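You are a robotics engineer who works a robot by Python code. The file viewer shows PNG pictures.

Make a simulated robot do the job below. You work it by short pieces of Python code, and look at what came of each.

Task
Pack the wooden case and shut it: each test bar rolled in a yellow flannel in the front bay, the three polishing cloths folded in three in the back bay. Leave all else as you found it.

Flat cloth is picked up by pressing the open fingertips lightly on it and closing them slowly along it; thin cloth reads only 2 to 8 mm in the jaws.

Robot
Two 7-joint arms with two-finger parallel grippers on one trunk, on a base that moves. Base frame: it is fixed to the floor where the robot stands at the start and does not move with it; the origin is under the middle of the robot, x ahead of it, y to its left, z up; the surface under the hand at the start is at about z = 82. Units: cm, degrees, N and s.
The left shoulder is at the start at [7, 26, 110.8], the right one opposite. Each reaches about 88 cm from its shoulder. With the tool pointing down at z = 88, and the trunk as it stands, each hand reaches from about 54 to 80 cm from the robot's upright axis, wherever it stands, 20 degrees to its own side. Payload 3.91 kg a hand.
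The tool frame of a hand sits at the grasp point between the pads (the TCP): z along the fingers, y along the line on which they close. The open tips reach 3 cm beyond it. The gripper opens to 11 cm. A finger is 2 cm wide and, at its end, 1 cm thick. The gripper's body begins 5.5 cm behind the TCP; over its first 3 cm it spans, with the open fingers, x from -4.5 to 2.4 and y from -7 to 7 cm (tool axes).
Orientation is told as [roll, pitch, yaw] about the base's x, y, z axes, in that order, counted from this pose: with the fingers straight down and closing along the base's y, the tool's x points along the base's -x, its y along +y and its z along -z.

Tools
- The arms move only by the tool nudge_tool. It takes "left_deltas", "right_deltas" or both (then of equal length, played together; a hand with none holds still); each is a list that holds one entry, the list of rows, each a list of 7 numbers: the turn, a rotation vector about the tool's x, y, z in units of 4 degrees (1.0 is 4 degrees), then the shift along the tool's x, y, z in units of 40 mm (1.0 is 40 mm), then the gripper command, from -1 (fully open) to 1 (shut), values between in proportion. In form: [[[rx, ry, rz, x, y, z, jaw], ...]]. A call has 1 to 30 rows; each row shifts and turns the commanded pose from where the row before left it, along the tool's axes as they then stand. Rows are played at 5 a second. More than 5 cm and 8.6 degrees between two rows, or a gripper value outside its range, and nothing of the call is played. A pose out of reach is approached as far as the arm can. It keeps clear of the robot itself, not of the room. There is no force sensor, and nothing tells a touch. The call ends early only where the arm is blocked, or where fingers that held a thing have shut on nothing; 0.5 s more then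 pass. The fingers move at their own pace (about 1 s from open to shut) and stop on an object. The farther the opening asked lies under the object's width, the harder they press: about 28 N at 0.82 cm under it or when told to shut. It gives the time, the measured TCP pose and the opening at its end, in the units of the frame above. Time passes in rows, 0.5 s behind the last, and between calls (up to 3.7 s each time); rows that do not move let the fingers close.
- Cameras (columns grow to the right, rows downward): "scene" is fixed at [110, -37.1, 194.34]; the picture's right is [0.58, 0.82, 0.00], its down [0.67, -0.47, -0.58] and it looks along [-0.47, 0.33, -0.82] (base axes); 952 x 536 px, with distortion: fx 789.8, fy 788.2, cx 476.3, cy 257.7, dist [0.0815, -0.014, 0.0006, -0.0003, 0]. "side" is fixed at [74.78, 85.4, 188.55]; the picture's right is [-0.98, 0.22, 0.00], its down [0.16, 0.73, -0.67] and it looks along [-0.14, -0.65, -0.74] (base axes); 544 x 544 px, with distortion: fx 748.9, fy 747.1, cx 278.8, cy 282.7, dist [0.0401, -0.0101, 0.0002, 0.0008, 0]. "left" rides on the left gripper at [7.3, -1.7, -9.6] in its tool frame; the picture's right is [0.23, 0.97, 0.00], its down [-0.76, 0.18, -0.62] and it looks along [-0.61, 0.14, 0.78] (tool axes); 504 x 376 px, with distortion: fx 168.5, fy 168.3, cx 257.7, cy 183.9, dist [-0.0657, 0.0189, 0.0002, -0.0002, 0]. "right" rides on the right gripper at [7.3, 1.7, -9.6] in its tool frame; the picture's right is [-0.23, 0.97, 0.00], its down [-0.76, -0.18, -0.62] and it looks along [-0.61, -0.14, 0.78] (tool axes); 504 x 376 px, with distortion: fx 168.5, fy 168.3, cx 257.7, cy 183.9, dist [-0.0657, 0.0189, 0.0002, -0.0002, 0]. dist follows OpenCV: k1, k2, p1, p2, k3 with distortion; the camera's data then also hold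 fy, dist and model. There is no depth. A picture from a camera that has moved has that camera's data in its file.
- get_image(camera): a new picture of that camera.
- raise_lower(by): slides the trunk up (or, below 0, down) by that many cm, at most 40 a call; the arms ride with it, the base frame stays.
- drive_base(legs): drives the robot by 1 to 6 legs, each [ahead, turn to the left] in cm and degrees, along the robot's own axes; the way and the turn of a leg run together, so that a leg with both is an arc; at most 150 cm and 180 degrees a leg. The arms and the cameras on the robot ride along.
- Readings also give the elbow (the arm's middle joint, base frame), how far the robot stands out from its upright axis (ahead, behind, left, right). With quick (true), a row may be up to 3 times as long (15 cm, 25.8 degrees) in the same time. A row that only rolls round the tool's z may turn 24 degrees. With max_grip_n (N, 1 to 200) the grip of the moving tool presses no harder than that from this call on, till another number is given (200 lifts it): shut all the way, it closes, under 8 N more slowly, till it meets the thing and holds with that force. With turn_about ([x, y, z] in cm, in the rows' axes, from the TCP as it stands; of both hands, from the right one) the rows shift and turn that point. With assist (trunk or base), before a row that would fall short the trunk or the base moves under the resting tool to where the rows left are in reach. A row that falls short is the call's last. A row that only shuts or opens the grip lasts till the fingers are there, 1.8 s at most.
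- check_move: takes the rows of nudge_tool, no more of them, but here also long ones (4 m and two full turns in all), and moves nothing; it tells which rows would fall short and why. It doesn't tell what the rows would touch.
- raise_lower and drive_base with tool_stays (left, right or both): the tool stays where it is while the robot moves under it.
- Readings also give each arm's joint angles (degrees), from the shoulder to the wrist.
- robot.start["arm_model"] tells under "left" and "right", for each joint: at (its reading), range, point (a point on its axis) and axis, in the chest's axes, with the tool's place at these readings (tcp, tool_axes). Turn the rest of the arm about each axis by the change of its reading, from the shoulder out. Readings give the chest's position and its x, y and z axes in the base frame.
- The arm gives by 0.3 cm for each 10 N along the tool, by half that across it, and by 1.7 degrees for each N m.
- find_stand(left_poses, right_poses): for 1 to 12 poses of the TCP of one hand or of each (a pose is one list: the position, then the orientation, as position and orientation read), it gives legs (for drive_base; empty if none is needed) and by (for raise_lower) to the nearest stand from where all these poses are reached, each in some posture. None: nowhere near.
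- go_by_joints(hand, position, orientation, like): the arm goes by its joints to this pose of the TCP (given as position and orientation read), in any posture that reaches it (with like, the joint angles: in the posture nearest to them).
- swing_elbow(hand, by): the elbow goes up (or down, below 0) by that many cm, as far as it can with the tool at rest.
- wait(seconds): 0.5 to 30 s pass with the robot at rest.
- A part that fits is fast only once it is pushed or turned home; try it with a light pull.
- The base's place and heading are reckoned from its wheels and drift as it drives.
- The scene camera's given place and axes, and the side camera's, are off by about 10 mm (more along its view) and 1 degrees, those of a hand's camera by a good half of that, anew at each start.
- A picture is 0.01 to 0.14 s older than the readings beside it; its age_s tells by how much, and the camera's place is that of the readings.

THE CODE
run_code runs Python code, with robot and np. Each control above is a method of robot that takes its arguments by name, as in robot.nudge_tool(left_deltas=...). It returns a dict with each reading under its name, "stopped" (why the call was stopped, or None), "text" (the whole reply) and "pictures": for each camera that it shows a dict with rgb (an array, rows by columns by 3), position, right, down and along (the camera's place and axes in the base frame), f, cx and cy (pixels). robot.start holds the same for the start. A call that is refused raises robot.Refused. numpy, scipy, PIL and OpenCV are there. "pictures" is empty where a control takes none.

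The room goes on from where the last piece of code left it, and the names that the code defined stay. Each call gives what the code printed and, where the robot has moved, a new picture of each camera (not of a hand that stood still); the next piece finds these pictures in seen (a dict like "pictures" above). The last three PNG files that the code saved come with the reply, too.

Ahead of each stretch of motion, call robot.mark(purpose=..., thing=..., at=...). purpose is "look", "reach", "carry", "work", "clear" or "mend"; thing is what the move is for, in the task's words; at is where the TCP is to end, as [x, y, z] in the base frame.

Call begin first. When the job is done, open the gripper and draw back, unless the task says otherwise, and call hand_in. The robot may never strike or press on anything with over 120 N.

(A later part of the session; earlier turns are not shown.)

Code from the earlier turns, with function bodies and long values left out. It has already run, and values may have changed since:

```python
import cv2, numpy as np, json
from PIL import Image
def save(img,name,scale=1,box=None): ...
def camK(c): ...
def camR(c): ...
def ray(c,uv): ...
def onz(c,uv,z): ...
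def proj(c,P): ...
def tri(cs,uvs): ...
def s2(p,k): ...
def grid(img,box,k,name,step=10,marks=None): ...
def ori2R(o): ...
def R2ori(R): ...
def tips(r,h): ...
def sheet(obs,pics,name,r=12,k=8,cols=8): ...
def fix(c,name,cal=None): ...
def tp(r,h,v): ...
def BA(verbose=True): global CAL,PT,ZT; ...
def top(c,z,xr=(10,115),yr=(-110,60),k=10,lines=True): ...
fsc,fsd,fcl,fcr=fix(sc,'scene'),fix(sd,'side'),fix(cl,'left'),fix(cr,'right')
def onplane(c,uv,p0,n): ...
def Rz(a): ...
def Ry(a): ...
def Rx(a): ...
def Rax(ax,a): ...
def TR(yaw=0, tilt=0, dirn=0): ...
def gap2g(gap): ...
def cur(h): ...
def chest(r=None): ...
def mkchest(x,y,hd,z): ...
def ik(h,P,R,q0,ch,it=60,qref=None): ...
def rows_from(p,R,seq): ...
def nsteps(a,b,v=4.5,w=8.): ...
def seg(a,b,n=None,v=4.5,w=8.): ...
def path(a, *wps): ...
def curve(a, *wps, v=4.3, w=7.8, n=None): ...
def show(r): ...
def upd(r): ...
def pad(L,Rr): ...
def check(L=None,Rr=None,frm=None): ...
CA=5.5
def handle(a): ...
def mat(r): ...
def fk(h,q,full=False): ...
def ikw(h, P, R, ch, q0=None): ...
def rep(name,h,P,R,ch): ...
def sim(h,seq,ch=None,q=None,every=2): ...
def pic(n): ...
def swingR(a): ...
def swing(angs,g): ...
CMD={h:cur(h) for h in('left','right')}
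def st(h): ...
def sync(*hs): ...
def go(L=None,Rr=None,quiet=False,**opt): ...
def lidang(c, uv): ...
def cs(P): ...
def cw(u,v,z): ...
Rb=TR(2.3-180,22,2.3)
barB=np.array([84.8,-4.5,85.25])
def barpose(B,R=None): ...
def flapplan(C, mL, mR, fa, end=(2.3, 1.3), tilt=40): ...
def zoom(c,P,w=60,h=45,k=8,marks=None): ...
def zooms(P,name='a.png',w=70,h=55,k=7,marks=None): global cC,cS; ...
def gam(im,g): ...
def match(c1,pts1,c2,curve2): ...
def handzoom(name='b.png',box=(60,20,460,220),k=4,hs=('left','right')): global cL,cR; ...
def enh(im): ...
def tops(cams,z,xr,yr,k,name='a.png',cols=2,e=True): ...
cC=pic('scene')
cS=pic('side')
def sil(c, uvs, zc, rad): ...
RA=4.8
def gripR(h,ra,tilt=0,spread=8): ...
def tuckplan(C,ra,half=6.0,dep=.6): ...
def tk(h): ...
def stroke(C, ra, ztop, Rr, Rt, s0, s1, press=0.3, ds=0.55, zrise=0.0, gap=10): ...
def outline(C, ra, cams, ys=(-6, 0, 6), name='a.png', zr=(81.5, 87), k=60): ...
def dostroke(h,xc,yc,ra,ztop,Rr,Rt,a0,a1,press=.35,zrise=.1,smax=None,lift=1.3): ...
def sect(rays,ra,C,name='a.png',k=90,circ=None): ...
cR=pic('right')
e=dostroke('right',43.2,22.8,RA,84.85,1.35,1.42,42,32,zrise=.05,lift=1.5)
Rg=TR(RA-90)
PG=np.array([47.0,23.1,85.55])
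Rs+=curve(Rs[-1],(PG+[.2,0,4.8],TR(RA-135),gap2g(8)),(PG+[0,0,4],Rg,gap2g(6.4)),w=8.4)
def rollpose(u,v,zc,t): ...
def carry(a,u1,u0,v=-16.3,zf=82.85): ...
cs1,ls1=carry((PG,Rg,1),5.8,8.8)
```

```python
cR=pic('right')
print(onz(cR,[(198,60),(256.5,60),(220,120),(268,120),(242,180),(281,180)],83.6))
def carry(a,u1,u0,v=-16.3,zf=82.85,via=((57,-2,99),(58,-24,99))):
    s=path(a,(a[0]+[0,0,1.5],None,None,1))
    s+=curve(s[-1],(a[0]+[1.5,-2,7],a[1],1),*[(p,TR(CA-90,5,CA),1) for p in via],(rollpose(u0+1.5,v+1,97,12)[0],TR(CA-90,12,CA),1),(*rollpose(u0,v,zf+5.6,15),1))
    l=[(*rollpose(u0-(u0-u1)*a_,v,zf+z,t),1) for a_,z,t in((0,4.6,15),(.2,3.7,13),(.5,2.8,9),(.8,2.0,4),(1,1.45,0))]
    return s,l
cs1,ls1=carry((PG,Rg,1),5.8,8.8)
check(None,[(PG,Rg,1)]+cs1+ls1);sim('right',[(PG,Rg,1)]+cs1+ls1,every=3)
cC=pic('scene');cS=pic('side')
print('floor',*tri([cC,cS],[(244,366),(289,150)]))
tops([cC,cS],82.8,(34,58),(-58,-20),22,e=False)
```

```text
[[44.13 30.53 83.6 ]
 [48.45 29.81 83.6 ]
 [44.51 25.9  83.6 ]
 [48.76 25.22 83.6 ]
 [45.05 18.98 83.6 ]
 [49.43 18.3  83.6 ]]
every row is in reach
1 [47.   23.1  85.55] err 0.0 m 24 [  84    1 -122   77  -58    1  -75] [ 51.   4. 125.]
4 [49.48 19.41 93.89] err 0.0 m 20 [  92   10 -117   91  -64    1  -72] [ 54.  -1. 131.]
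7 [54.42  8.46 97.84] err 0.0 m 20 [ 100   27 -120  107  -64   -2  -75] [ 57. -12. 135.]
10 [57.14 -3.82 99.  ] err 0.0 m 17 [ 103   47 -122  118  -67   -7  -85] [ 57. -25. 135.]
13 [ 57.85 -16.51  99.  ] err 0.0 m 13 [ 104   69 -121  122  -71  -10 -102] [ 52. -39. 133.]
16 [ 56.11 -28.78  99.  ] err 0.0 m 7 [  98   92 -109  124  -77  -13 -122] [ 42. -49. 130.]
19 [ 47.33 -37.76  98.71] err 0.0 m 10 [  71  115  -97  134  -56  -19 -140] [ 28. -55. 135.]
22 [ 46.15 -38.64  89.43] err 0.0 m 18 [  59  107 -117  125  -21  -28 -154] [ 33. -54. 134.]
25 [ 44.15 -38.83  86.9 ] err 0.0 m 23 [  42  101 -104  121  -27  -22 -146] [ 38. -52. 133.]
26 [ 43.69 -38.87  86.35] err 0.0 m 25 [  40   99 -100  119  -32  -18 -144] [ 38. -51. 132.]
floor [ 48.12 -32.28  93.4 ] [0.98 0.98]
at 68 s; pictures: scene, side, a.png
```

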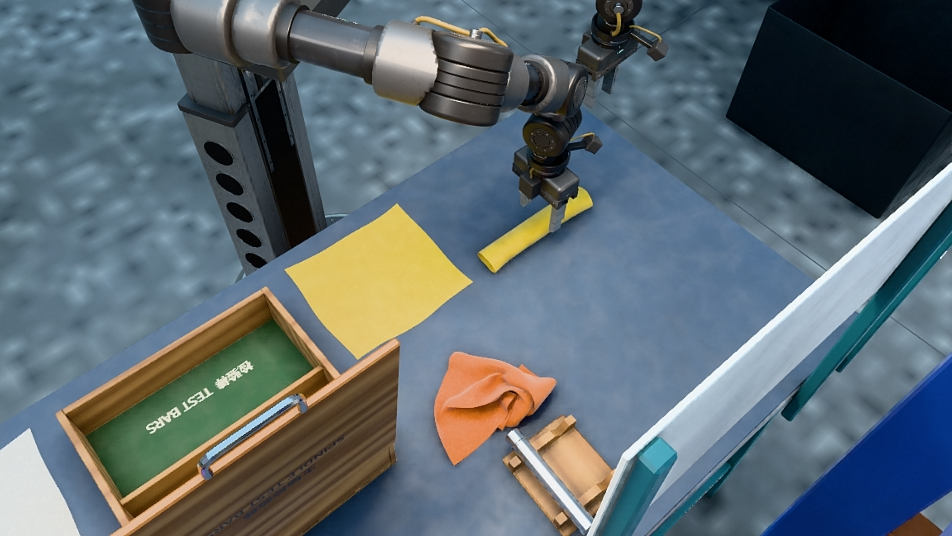

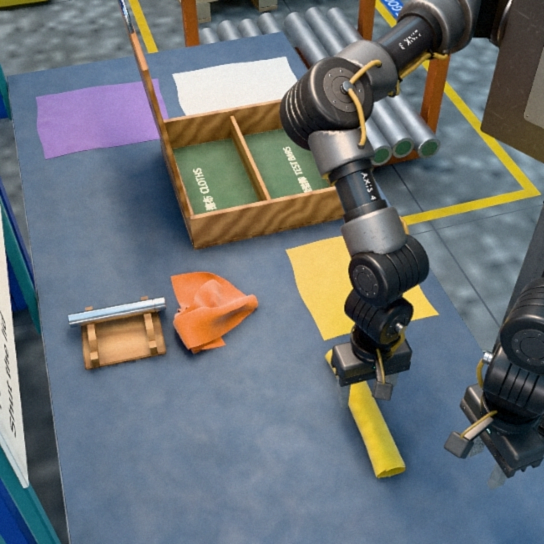

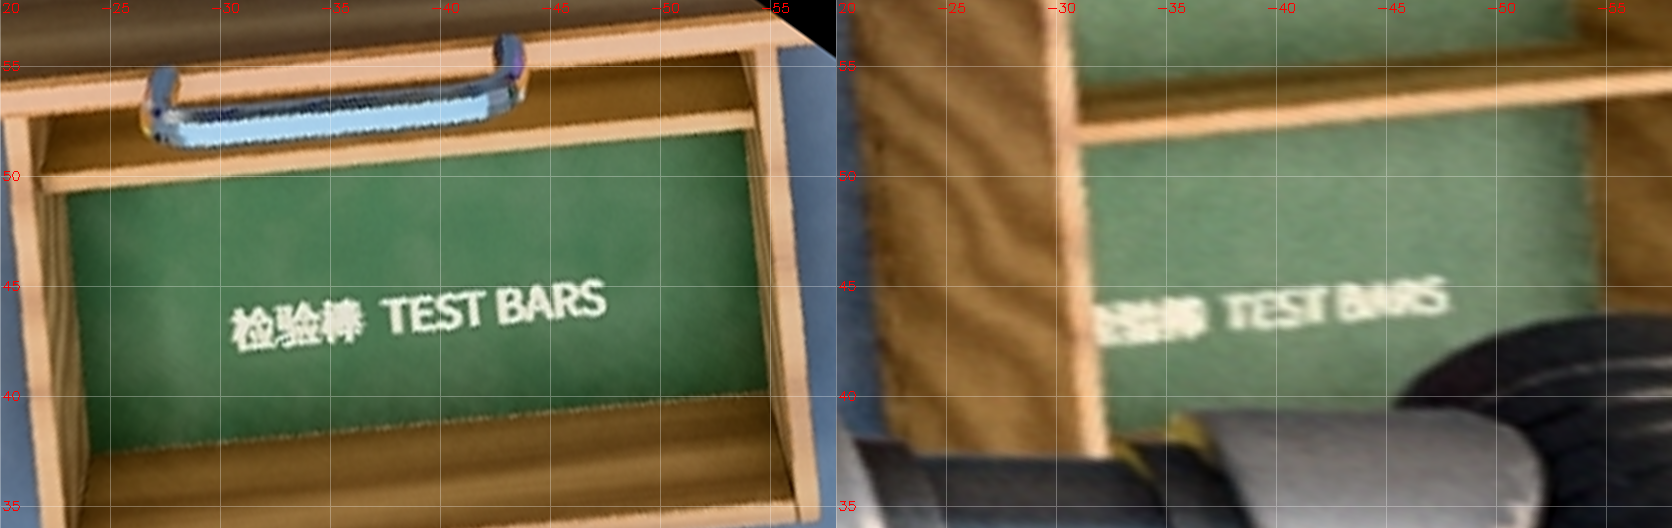

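```python
PG=np.array([46.95,23.1,85.6])
r=go(None,path(st('right'),(PG,Rg,None,2),(None,None,1,1)),quiet=True)
cs1,ls1=carry((PG,Rg,1),5.6,8.6,zf=83.05)
if r['right_finger_gap']>2.3:
    robot.mark(purpose='carry',thing='first rolled test bar',at=[float(v) for v in ls1[-1][0]])
    r=go(None,cs1)
zooms(cs1[-1][0]+[0,0,-3],w=110,h=80,k=4);handzoom(hs=['right'],box=(60,0,460,220))
```

```text
right miss [-0.02  0.07 -0.01] 0.1 gap 2.76
left [37.01, 42.88, 99.01] [0.2, 0.0, -170.0] gap 4.06 q [100.5, 17.6, -120.4, 93.8, -62.1, 8.4, -37.0] elb [18.0, 52.8, 135.9]
right [45.97, -38.72, 90.57] [14.9, -0.1, -84.4] gap 2.73 q [93.2, 117.4, -129.5, 126.5, -45.2, -29.0, -155.8] elb [25.8, -55.6, 127.9]
t 74.4 base [0.22, -0.07, 32.6] chest [0.07, -0.09, 130.7] stopped None
right miss [ 0.02 -0.06 -0.06] 0.2 gap 2.73
at 75 s; pictures: scene, right, side, a.png, b.png
```

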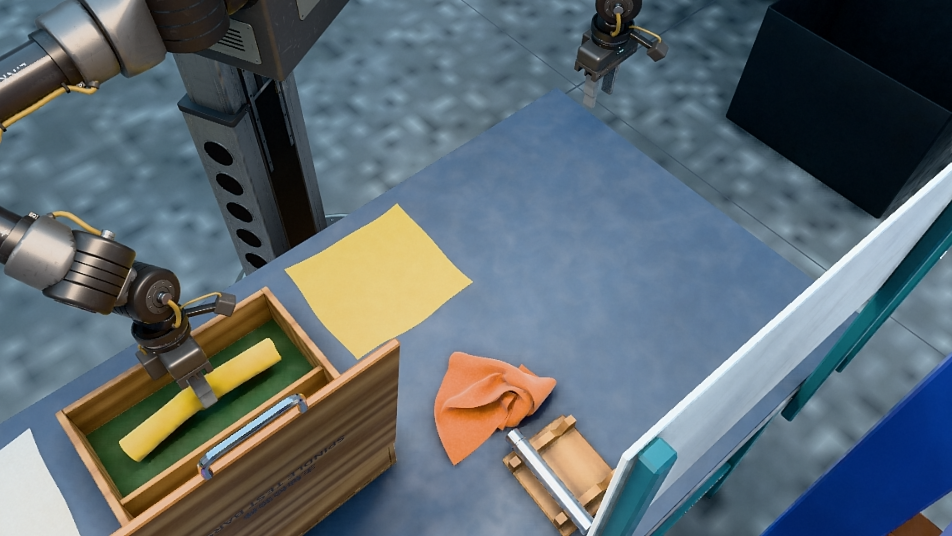

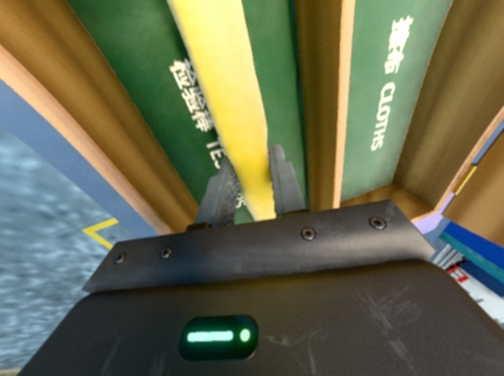

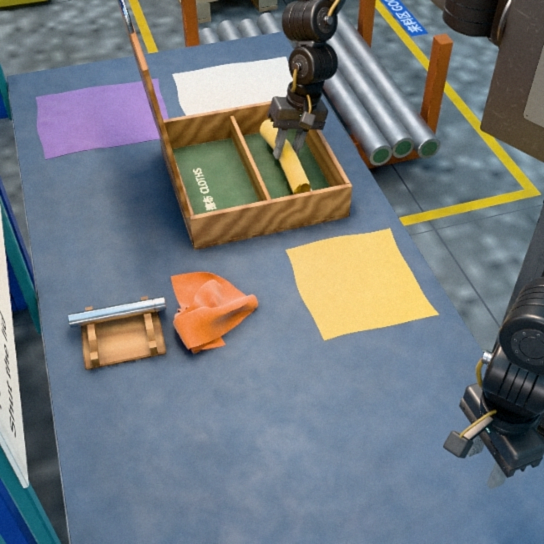

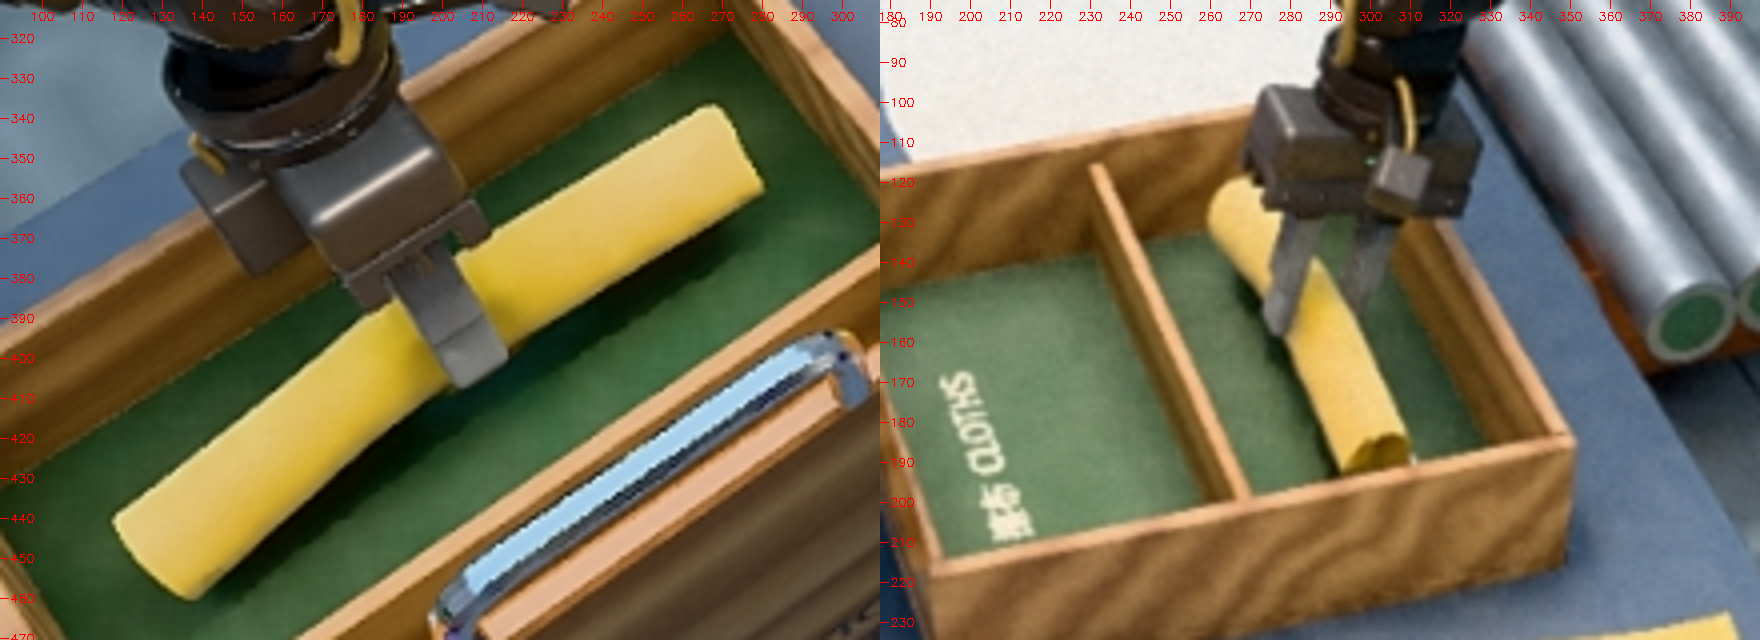

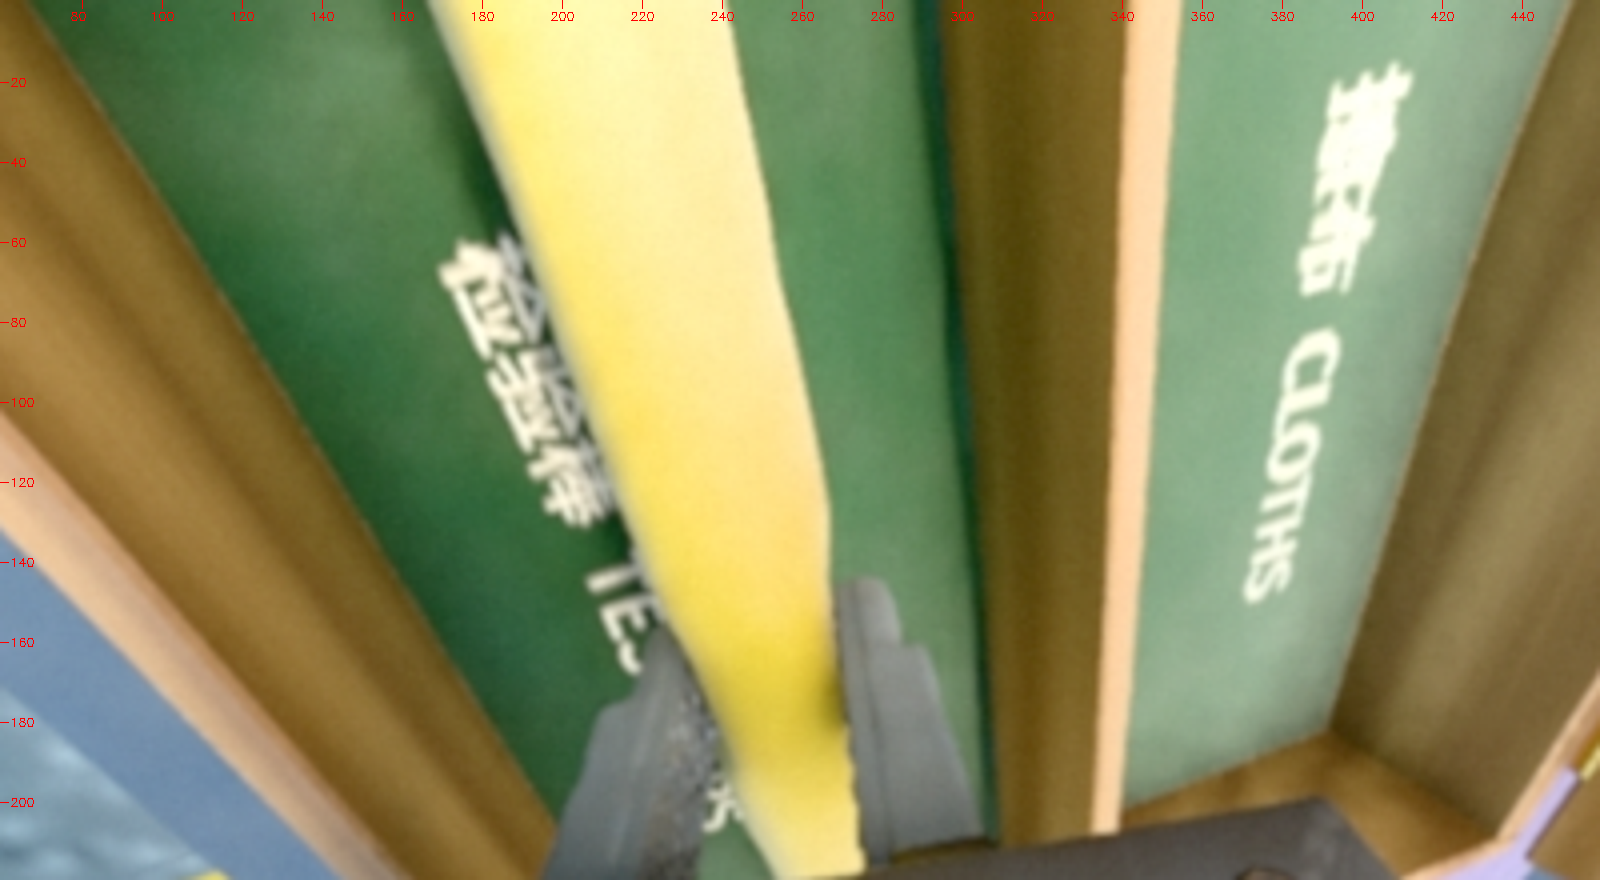

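```python
r=go(None,ls1)
zooms(ls1[-1][0]+[0,0,-3],w=110,h=80,k=4);handzoom(hs=['right'],box=(60,0,460,220))
```

```text
left [37.0, 42.92, 98.95] [0.2, 0.0, -170.0] gap 4.06 q [100.3, 17.6, -120.5, 93.6, -62.0, 8.2, -37.0] elb [18.0, 52.8, 135.9]
right [43.52, -38.84, 86.65] [0.1, -0.3, -84.4] gap 2.76 q [85.6, 103.9, -133.7, 119.3, -45.5, -20.6, -146.5] elb [34.0, -53.4, 129.3]
t 76.8 base [0.22, -0.07, 32.6] chest [0.07, -0.03, 130.89] stopped None
right miss [0.03 0.05 0.1 ] 0.3 gap 2.76
at 77 s; pictures: scene, right, side, a.png, b.png
```

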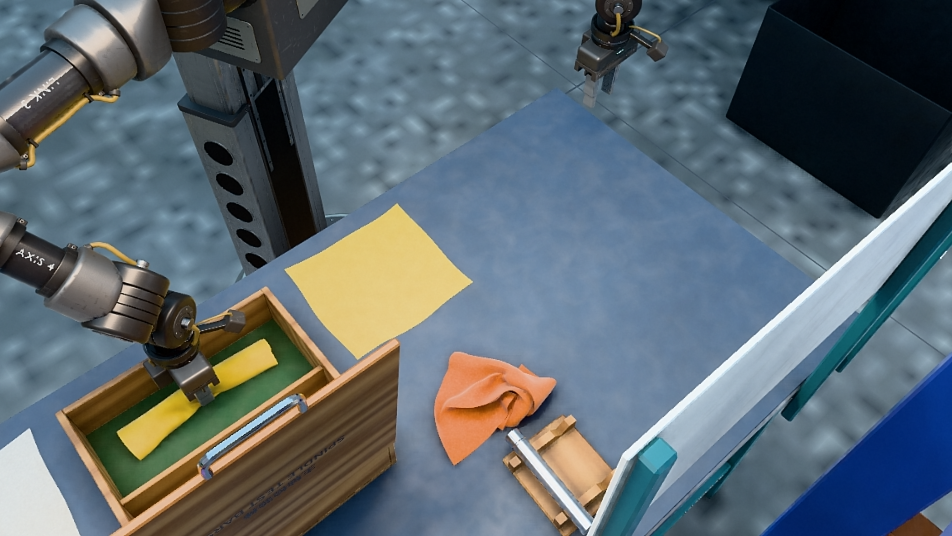

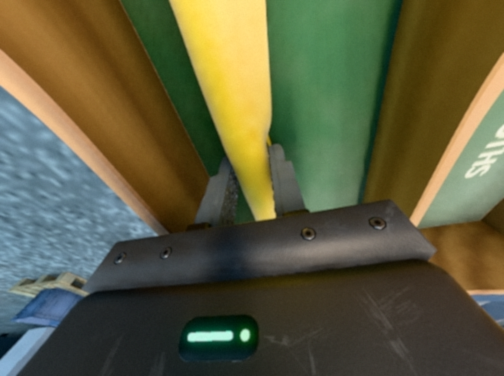

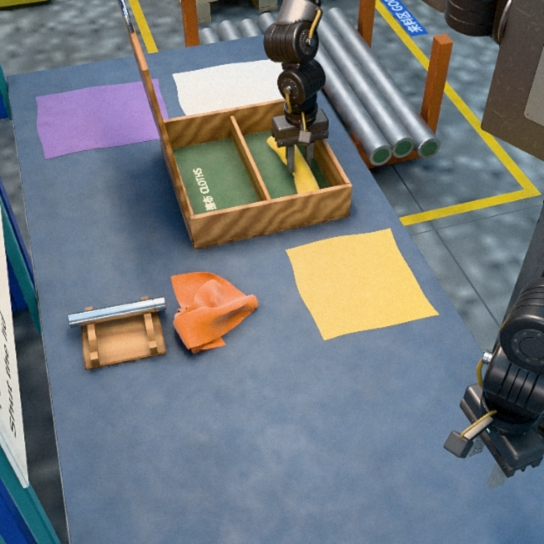

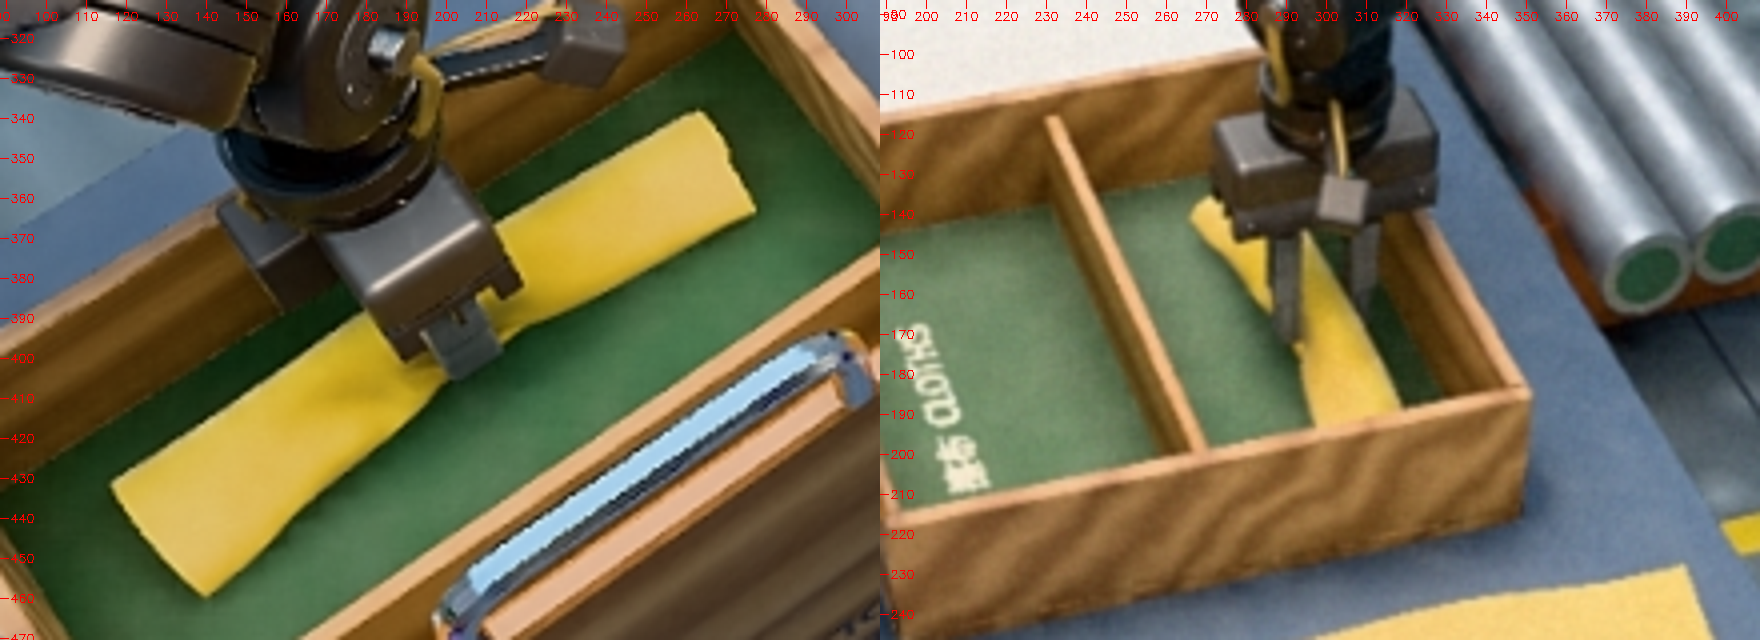

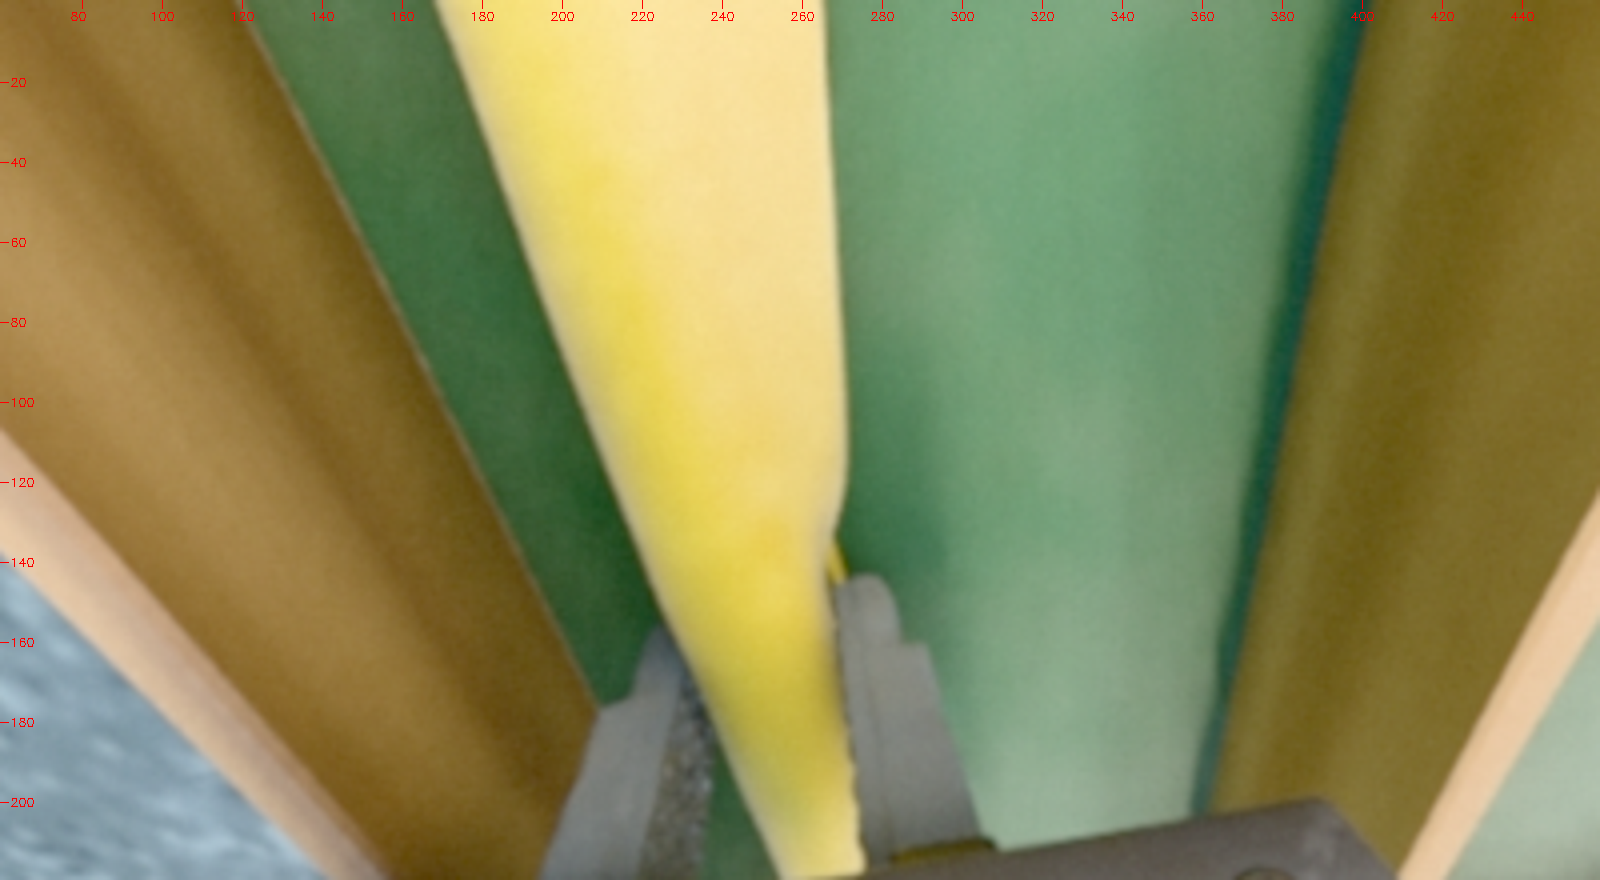

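```python
P,R,_=st('right')
robot.mark(purpose='clear',thing='first rolled test bar',at=[float(v) for v in P+[0,0,10]])
r=go(None,path(st('right'),(P+[0,0,-.05],None,gap2g(4.8),1),(P+[0,0,2],None,None,1)),quiet=True)
PB=barpose(barB);preB=PB-6*Rb[:,2]
Rs=curve(st('right'),(P+[2,0,10],R,None),((57,-24,98),TR(-105,0,0),None),((62,-6,98),TR(-140,8,0),gap2g(4.6)),((74,-4.6,96),TR(-170,18,2),None),(preB,Rb,gap2g(4.6)))
c=check(None,Rs);sim('right',Rs,every=3)
if 'every row' in c['text']:
    robot.mark(purpose='reach',thing='second test bar',at=[float(v) for v in PB])
    r=go(None,Rs)
    cR=pic('right');Image.fromarray(top(cR,85.25,(72,97),(-14,8),30)).save('b.png')
    zooms(P+[0,0,-3],w=110,h=80,k=4)
```

```text
right miss [-0.02  0.   -0.01] 0.2 gap 4.76
every row is in reach
1 [ 44.08 -38.89  92.66] err 0.0 m 18 [  74  109 -111  126  -57  -16 -142] [ 32. -54. 132.]
4 [ 51.12 -33.52  97.65] err 0.0 m 14 [  57   99  -78  124  -70   -8 -118] [ 38. -51. 133.]
7 [ 57.42 -22.89  98.  ] err 0.0 m 3 [ 76  80 -87 118 -81  -8 -93] [ 48. -44. 128.]
10 [ 59.95 -10.7   98.  ] err 0.0 m 14 [  98   59 -116  115  -70   -9  -57] [ 55. -33. 132.]
13 [64.51 -5.35 97.79] err 0.0 m 17 [  98   50 -118  106  -67  -11  -35] [ 57. -27. 133.]
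16 [74.02 -4.6  96.  ] err 0.0 m 22 [  91   47 -112   85  -62  -14  -30] [ 57. -25. 130.]
18 [81.71 -4.62 92.9 ] err 0.0 m 29 [  83   42 -106   63  -55  -13  -38] [ 57. -22. 126.]
left [36.97, 42.95, 98.97] [0.2, 0.0, -170.0] gap 4.06 q [100.7, 17.6, -120.3, 93.9, -62.2, 8.6, -36.9] elb [17.9, 52.8, 135.8]
right [81.71, -4.51, 92.9] [0.2, 22.3, -177.6] gap 4.76 q [85.2, 41.2, -111.5, 63.4, -53.4, -10.8, -35.7] elb [57.6, -21.1, 126.91]
t 83.2 base [0.22, -0.07, 32.6] chest [0.03, -0.0, 130.51] stopped None
right miss [-0.    0.11  0.  ] 0.4 gap 4.76
at 83 s; pictures: scene, right, side, b.png, a.png
```

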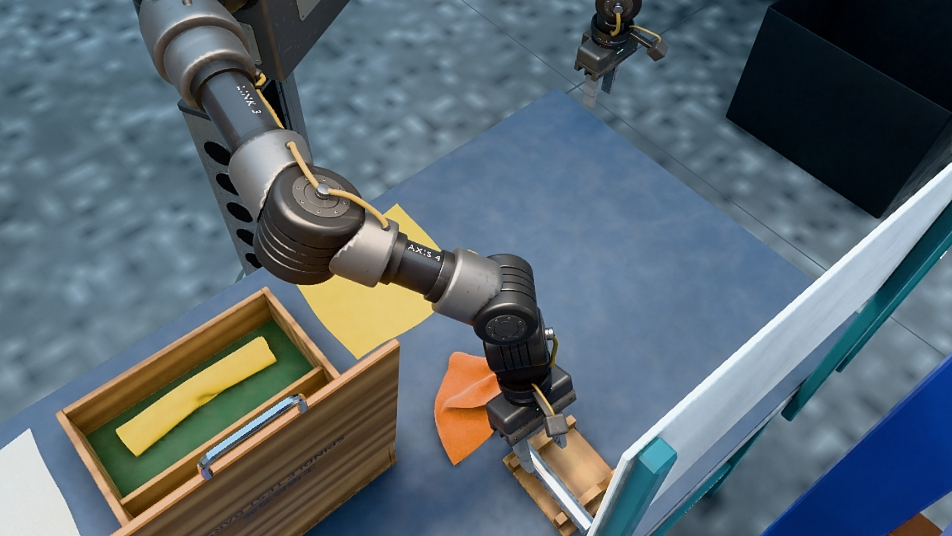

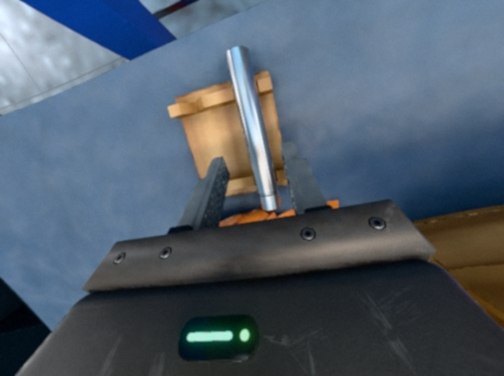

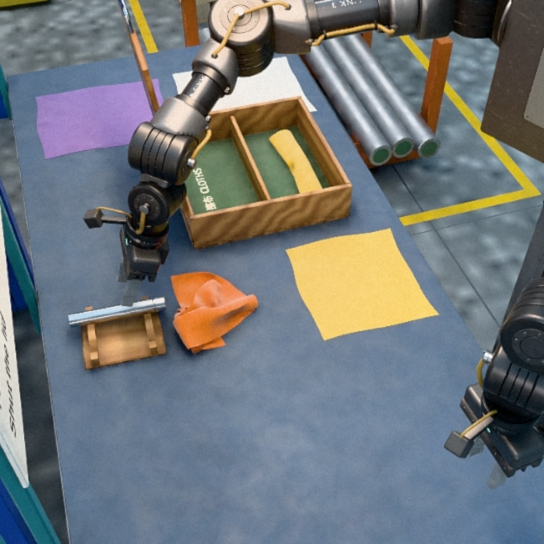

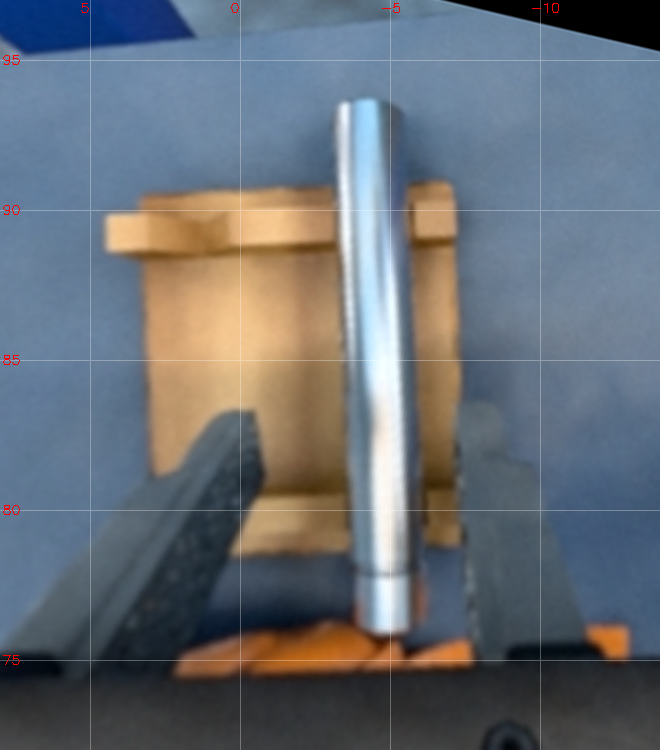

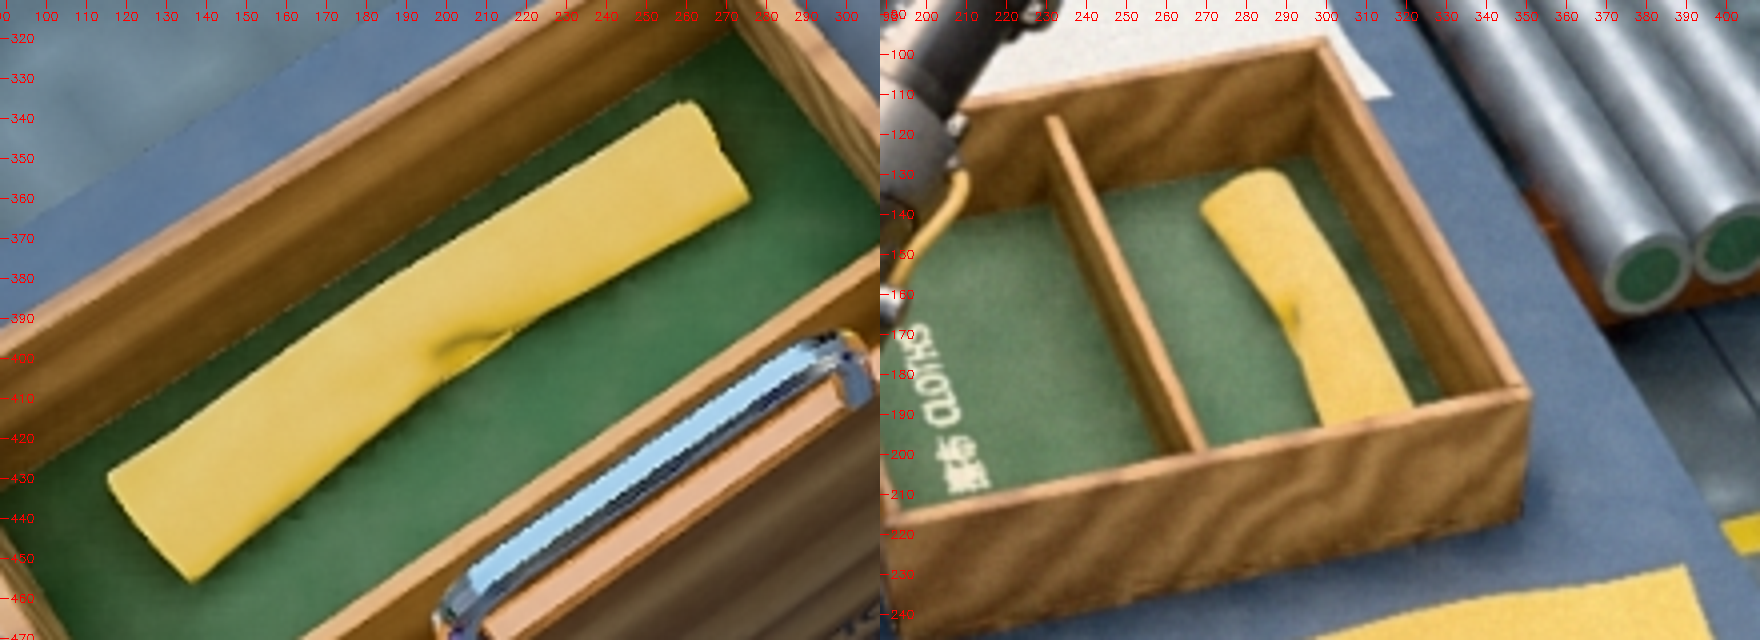

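```python
barB=np.array([84.8,-4.55,85.25]);PB=barpose(barB)
r=go(None,path(st('right'),(PB,Rb,None,3),(None,None,1,1)),quiet=True)
FA1=4.0;Rp=Rz(90+FA1-2.3)@Rb;put1=np.array([37.0,-5.75,83.33]);PP=barpose(put1,Rp)
TURN=-42.;Z=Rz(-TURN)
Rs=path(st('right'),(PB+[0,0,1.5],None,None,1))
Rs+=curve(Rs[-1],(PB+[-2,0,7],Rz(3)@Rb,1),((56,9,95),Rz(65)@Rb,1),(Z@(PP+[0,0,4.5]),Z@Rp,1),w=8.4)
print(len(Rs));c=check(None,Rs);q=sim('right',Rs,every=4)
if 2.0<r['right_finger_gap']<2.9 and 'every row' in c['text']:
    robot.mark(purpose='carry',thing='second test bar',at=[float(v) for v in PP])
    r=go(None,Rs,quiet=True)
    if not r['stopped']:
        r=robot.drive_base(legs=[[0,TURN]]);upd(r);sync();show(r)
        cR=pic('right');cL=pic('left')
        tops([cR,cL,fsc],82.05,(22,56),(-24,12),17,cols=3,e=False)
```

```text
right miss [ 0.04  0.06 -0.05] 0.3 gap 2.52
19
every row is in reach
1 [83.96 -4.58 88.84] err 0.0 m 34 [  78   36 -108   48  -50   -7  -44] [ 57. -18. 123.]
5 [75.01 -1.96 94.75] err 0.0 m 28 [  83   50 -101   84  -56  -17  -52] [ 57. -27. 127.]
9 [60.88  6.35 94.99] err 0.0 m 27 [  82   46 -100  107  -57  -23  -59] [ 57. -25. 126.]
13 [48.33 12.66 94.42] err 0.0 m 28 [  80   37 -101  116  -56  -22  -73] [ 57. -18. 124.]
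17 [37.14 17.73 91.74] err 0.0 m 29 [  77   23 -103  114  -55  -19  -94] [ 56.  -9. 122.]
19 [31.95 19.9  89.92] err 0.0 m 29 [  75   15 -105  110  -55  -16 -105] [ 54.  -5. 120.]
right miss [-0.03  0.07 -0.04] 0.2 gap 2.52
left [56.22, 7.76, 98.94] [0.3, 0.0, 148.5] gap 4.06 q [100.4, 17.7, -120.4, 93.8, -62.0, 8.3, -37.0] elb [48.5, 27.7, 135.9]
right [37.22, -6.12, 89.85] [-0.1, 21.7, -85.6] gap 2.52 q [81.2, 12.0, -114.9, 110.3, -45.2, -13.4, -102.6] elb [38.5, -37.6, 123.8]
t 92.5 base [-0.26, 0.19, -9.2] chest [0.11, 0.12, 130.79] stopped None
at 92 s; pictures: scene, right, left, side, a.png
```

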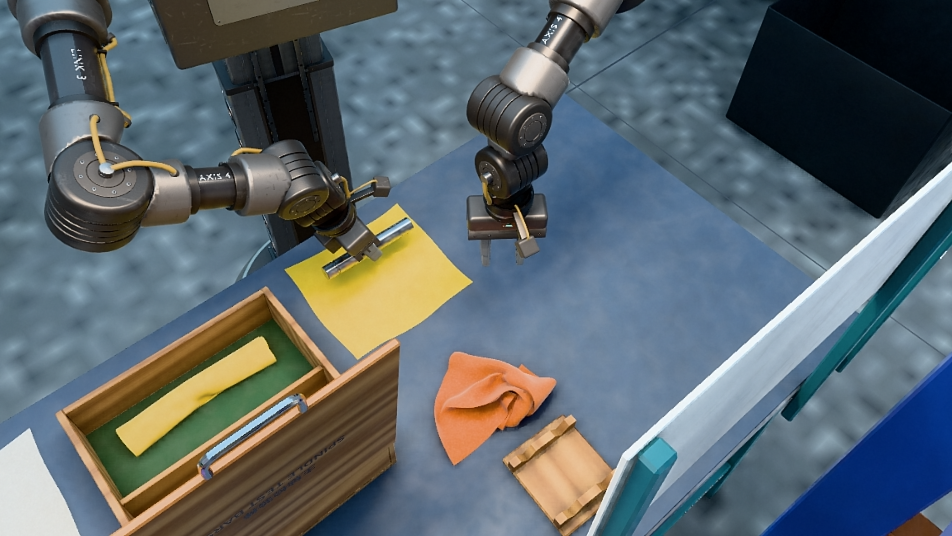

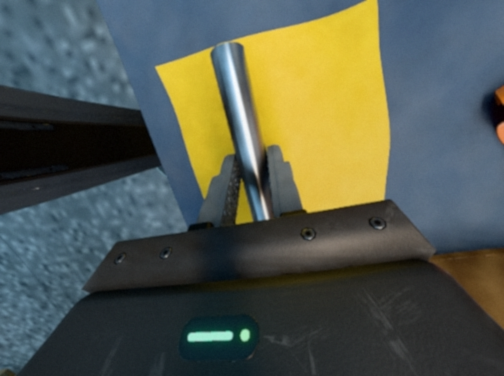

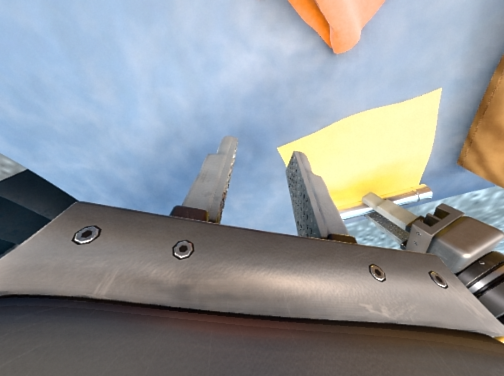

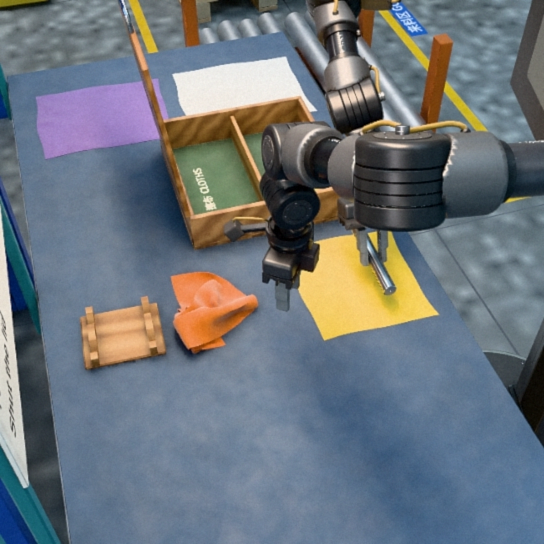

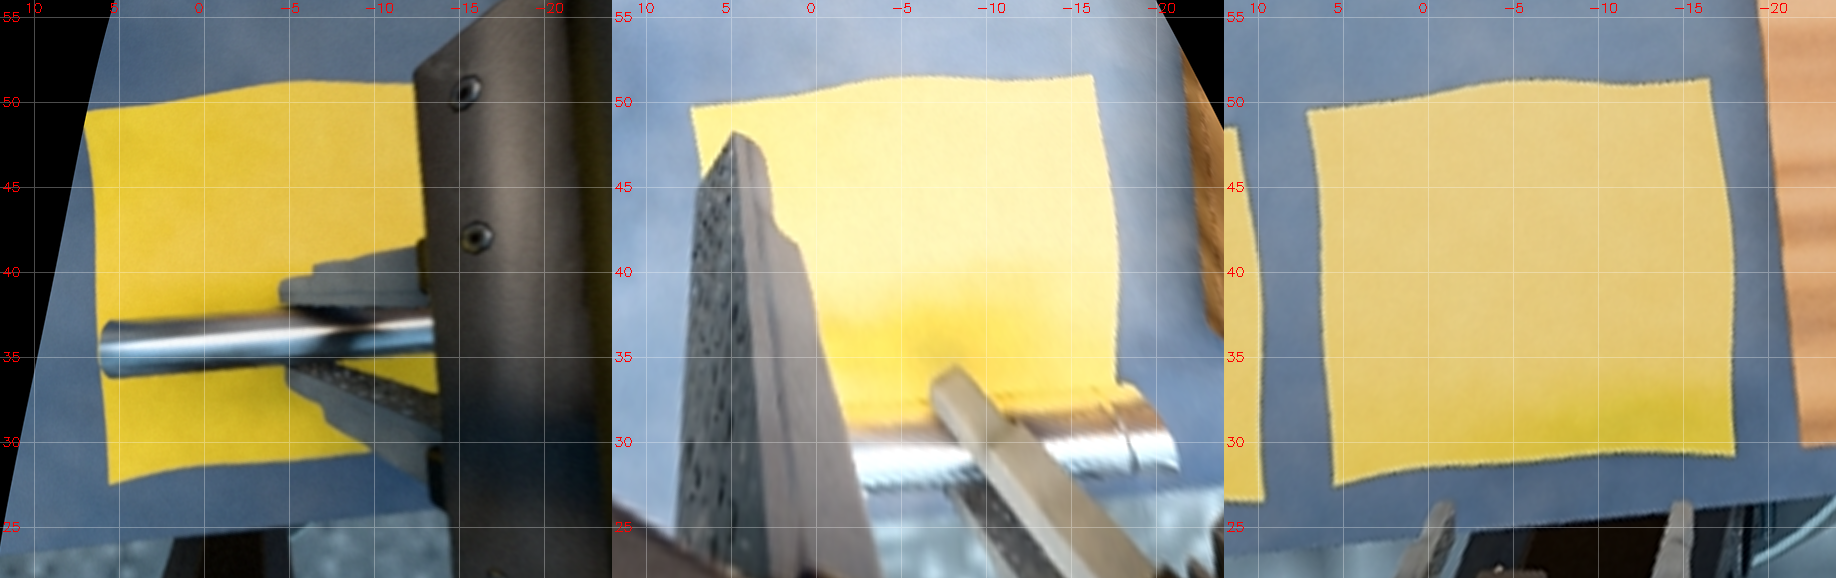

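```python
put1=np.array([37.1,-5.75,83.33]);PP=barpose(put1,Rp)
r=go(None,path(st('right'),(PP+[0,0,.7],Rp,None,2),(PP+[0,0,-.05],None,None,1)),quiet=True)
robot.mark(purpose='clear',thing='second test bar',at=[float(v) for v in PP+[0,0,4]])
r=go(None,path(st('right'),(None,None,gap2g(4.0),1)),quiet=True)
FL=flapplan([37.1,-5.75,83.35],8.2,8.35,FA1,tilt=28,end=(3.9,0.95))
fu=Rz(FA1)@np.array([1.,0,0]); fv=Rz(FA1)@np.array([0,1.,0]);Rq=TR(FA1-180)
for h,s in(('left',1),('right',-1)):
    FL[h]['p0']=FL[h]['p0']-s*.15*fv+[0,0,.08];FL[h]['p1']=FL[h]['p1']+[0,0,.08]
Rs=path(st('right'),(PP+[0,0,3.5],None,None,1))
Rs+=curve(Rs[-1],(PP+[-2,-4,6],TR(-125,10,94),None),(FL['right']['p0']+[0,0,3],Rq,gap2g(3.9)))
Ls=curve(st('left'),((42,10,96),TR(-195),gap2g(3.9)),(FL['left']['p0']+[0,0,3],Rq,gap2g(3.9)),n=len(Rs))
c=check(Ls+[(FL['left']['p0'],Rq,0),(FL['left']['p1'],Rq,0)]+FL['left']['fold'],Rs+[(FL['right']['p0'],Rq,0),(FL['right']['p1'],Rq,0)]+FL['right']['fold'])
if 'every row' in c['text']:
    robot.mark(purpose='reach',thing='near edge of the second yellow flannel',at=[float(v) for v in FL['right']['p0']])
    r=go(Ls,Rs)
    cR=pic('right');cL=pic('left');tops([cL,cR],82.05,(22,44),(-22,10),25,e=False)
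```

```text
right miss [-0.05  0.01 -0.01] 0.2 gap 2.52
right miss [-0.05 -0.07 -0.01] 0.3 gap 4.03
every row is in reach
left [29.08, 2.1, 87.88] [-0.2, 0.0, -176.2] gap 4.06 q [80.9, -2.3, -122.4, 124.5, -67.9, -25.2, 47.3] elb [46.9, 14.7, 123.21]
right [30.14, -14.81, 87.83] [-0.1, 0.1, -176.2] gap 4.03 q [79.4, 8.0, -118.0, 122.7, -70.0, -24.6, 10.0] elb [38.9, -35.2, 122.4]
t 97.6 base [-0.26, 0.19, -9.2] chest [0.04, -0.01, 130.76] stopped None
left miss [-0.05 -0.06  0.  ] 0.3 gap 4.06
right miss [-0.02 -0.1  -0.05] 0.2 gap 4.03
at 98 s; pictures: scene, right, left, side, a.png
```

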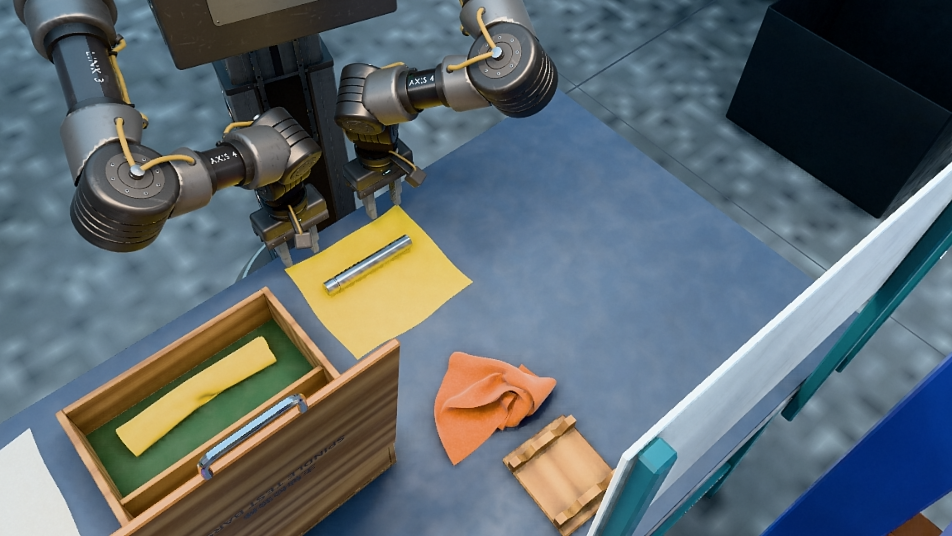

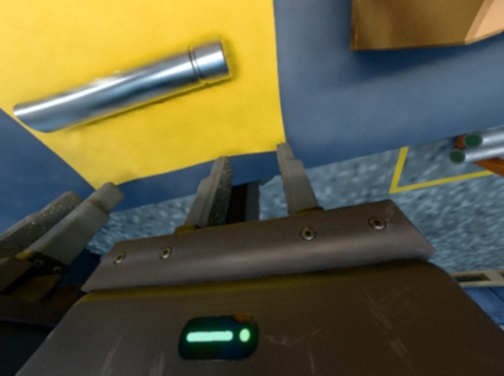

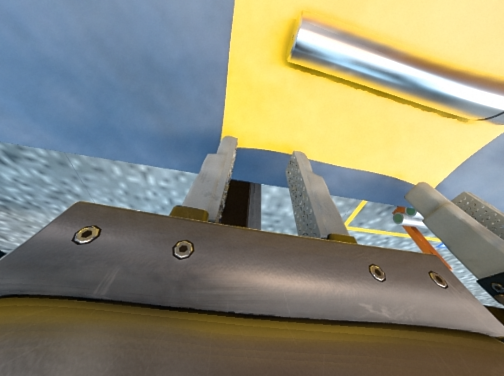

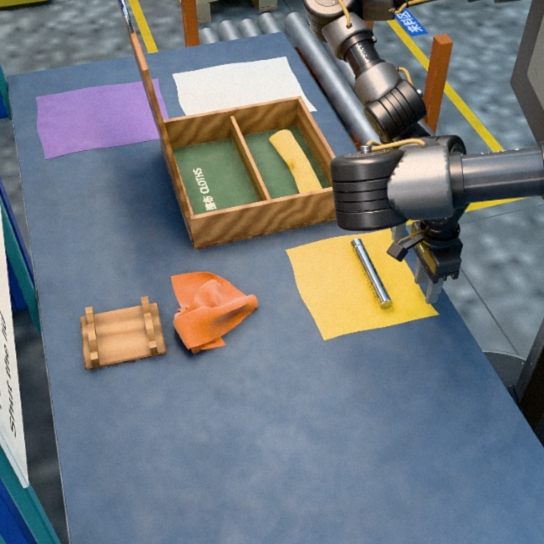

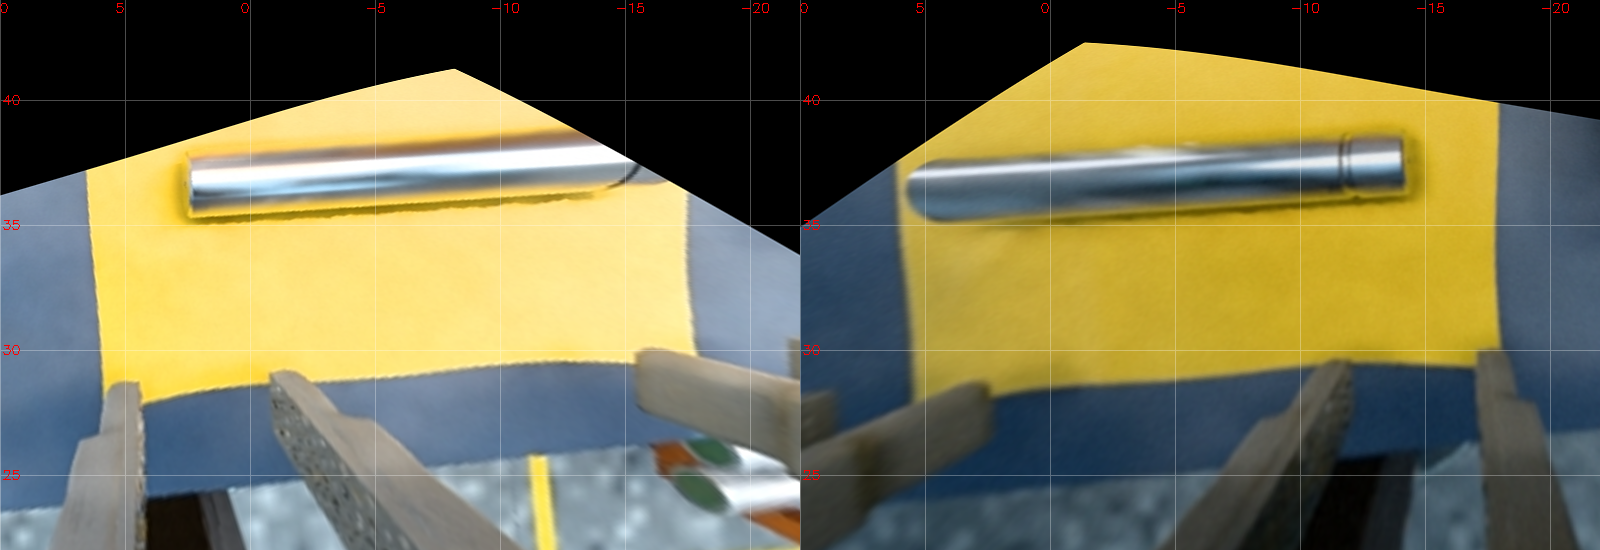

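```python
sq={h:path(st(h),(FL[h]['p0']+[0,0,.6],None,None,1),(FL[h]['p0'],None,None,1),(FL[h]['p1'],None,1,7),(None,None,None,1)) for h in FL}
r=go(sq['left'],sq['right'],quiet=True)
if min(r['left_finger_gap'],r['right_finger_gap'])>.15:
    F1=flapplan([37.1,-5.75,83.35],8.2,8.35,FA1,tilt=28,end=(3.2,1.4));F2=flapplan([37.1,-5.75,83.35],8.2,8.35,FA1,tilt=28,end=(4.3,0.9))
    robot.mark(purpose='work',thing='second yellow flannel, edge over the bar',at=[float(v) for v in F2['right']['fold'][-1][0]])
    r=go(F1['left']['fold']+F2['left']['fold'][-1:],F1['right']['fold']+F2['right']['fold'][-1:],quiet=True)
handzoom()
```

```text
left miss [-0.11  0.11  0.23] 0.4 gap 0.18
right miss [-0.05 -0.3   0.26] 0.4 gap 0.73
left miss [-0.02 -0.04  0.08] 0.2 gap 0.18
right miss [-0.07 -0.1  -0.01] 0.3 gap 0.75
at 103 s; pictures: scene, right, left, side, b.png
```

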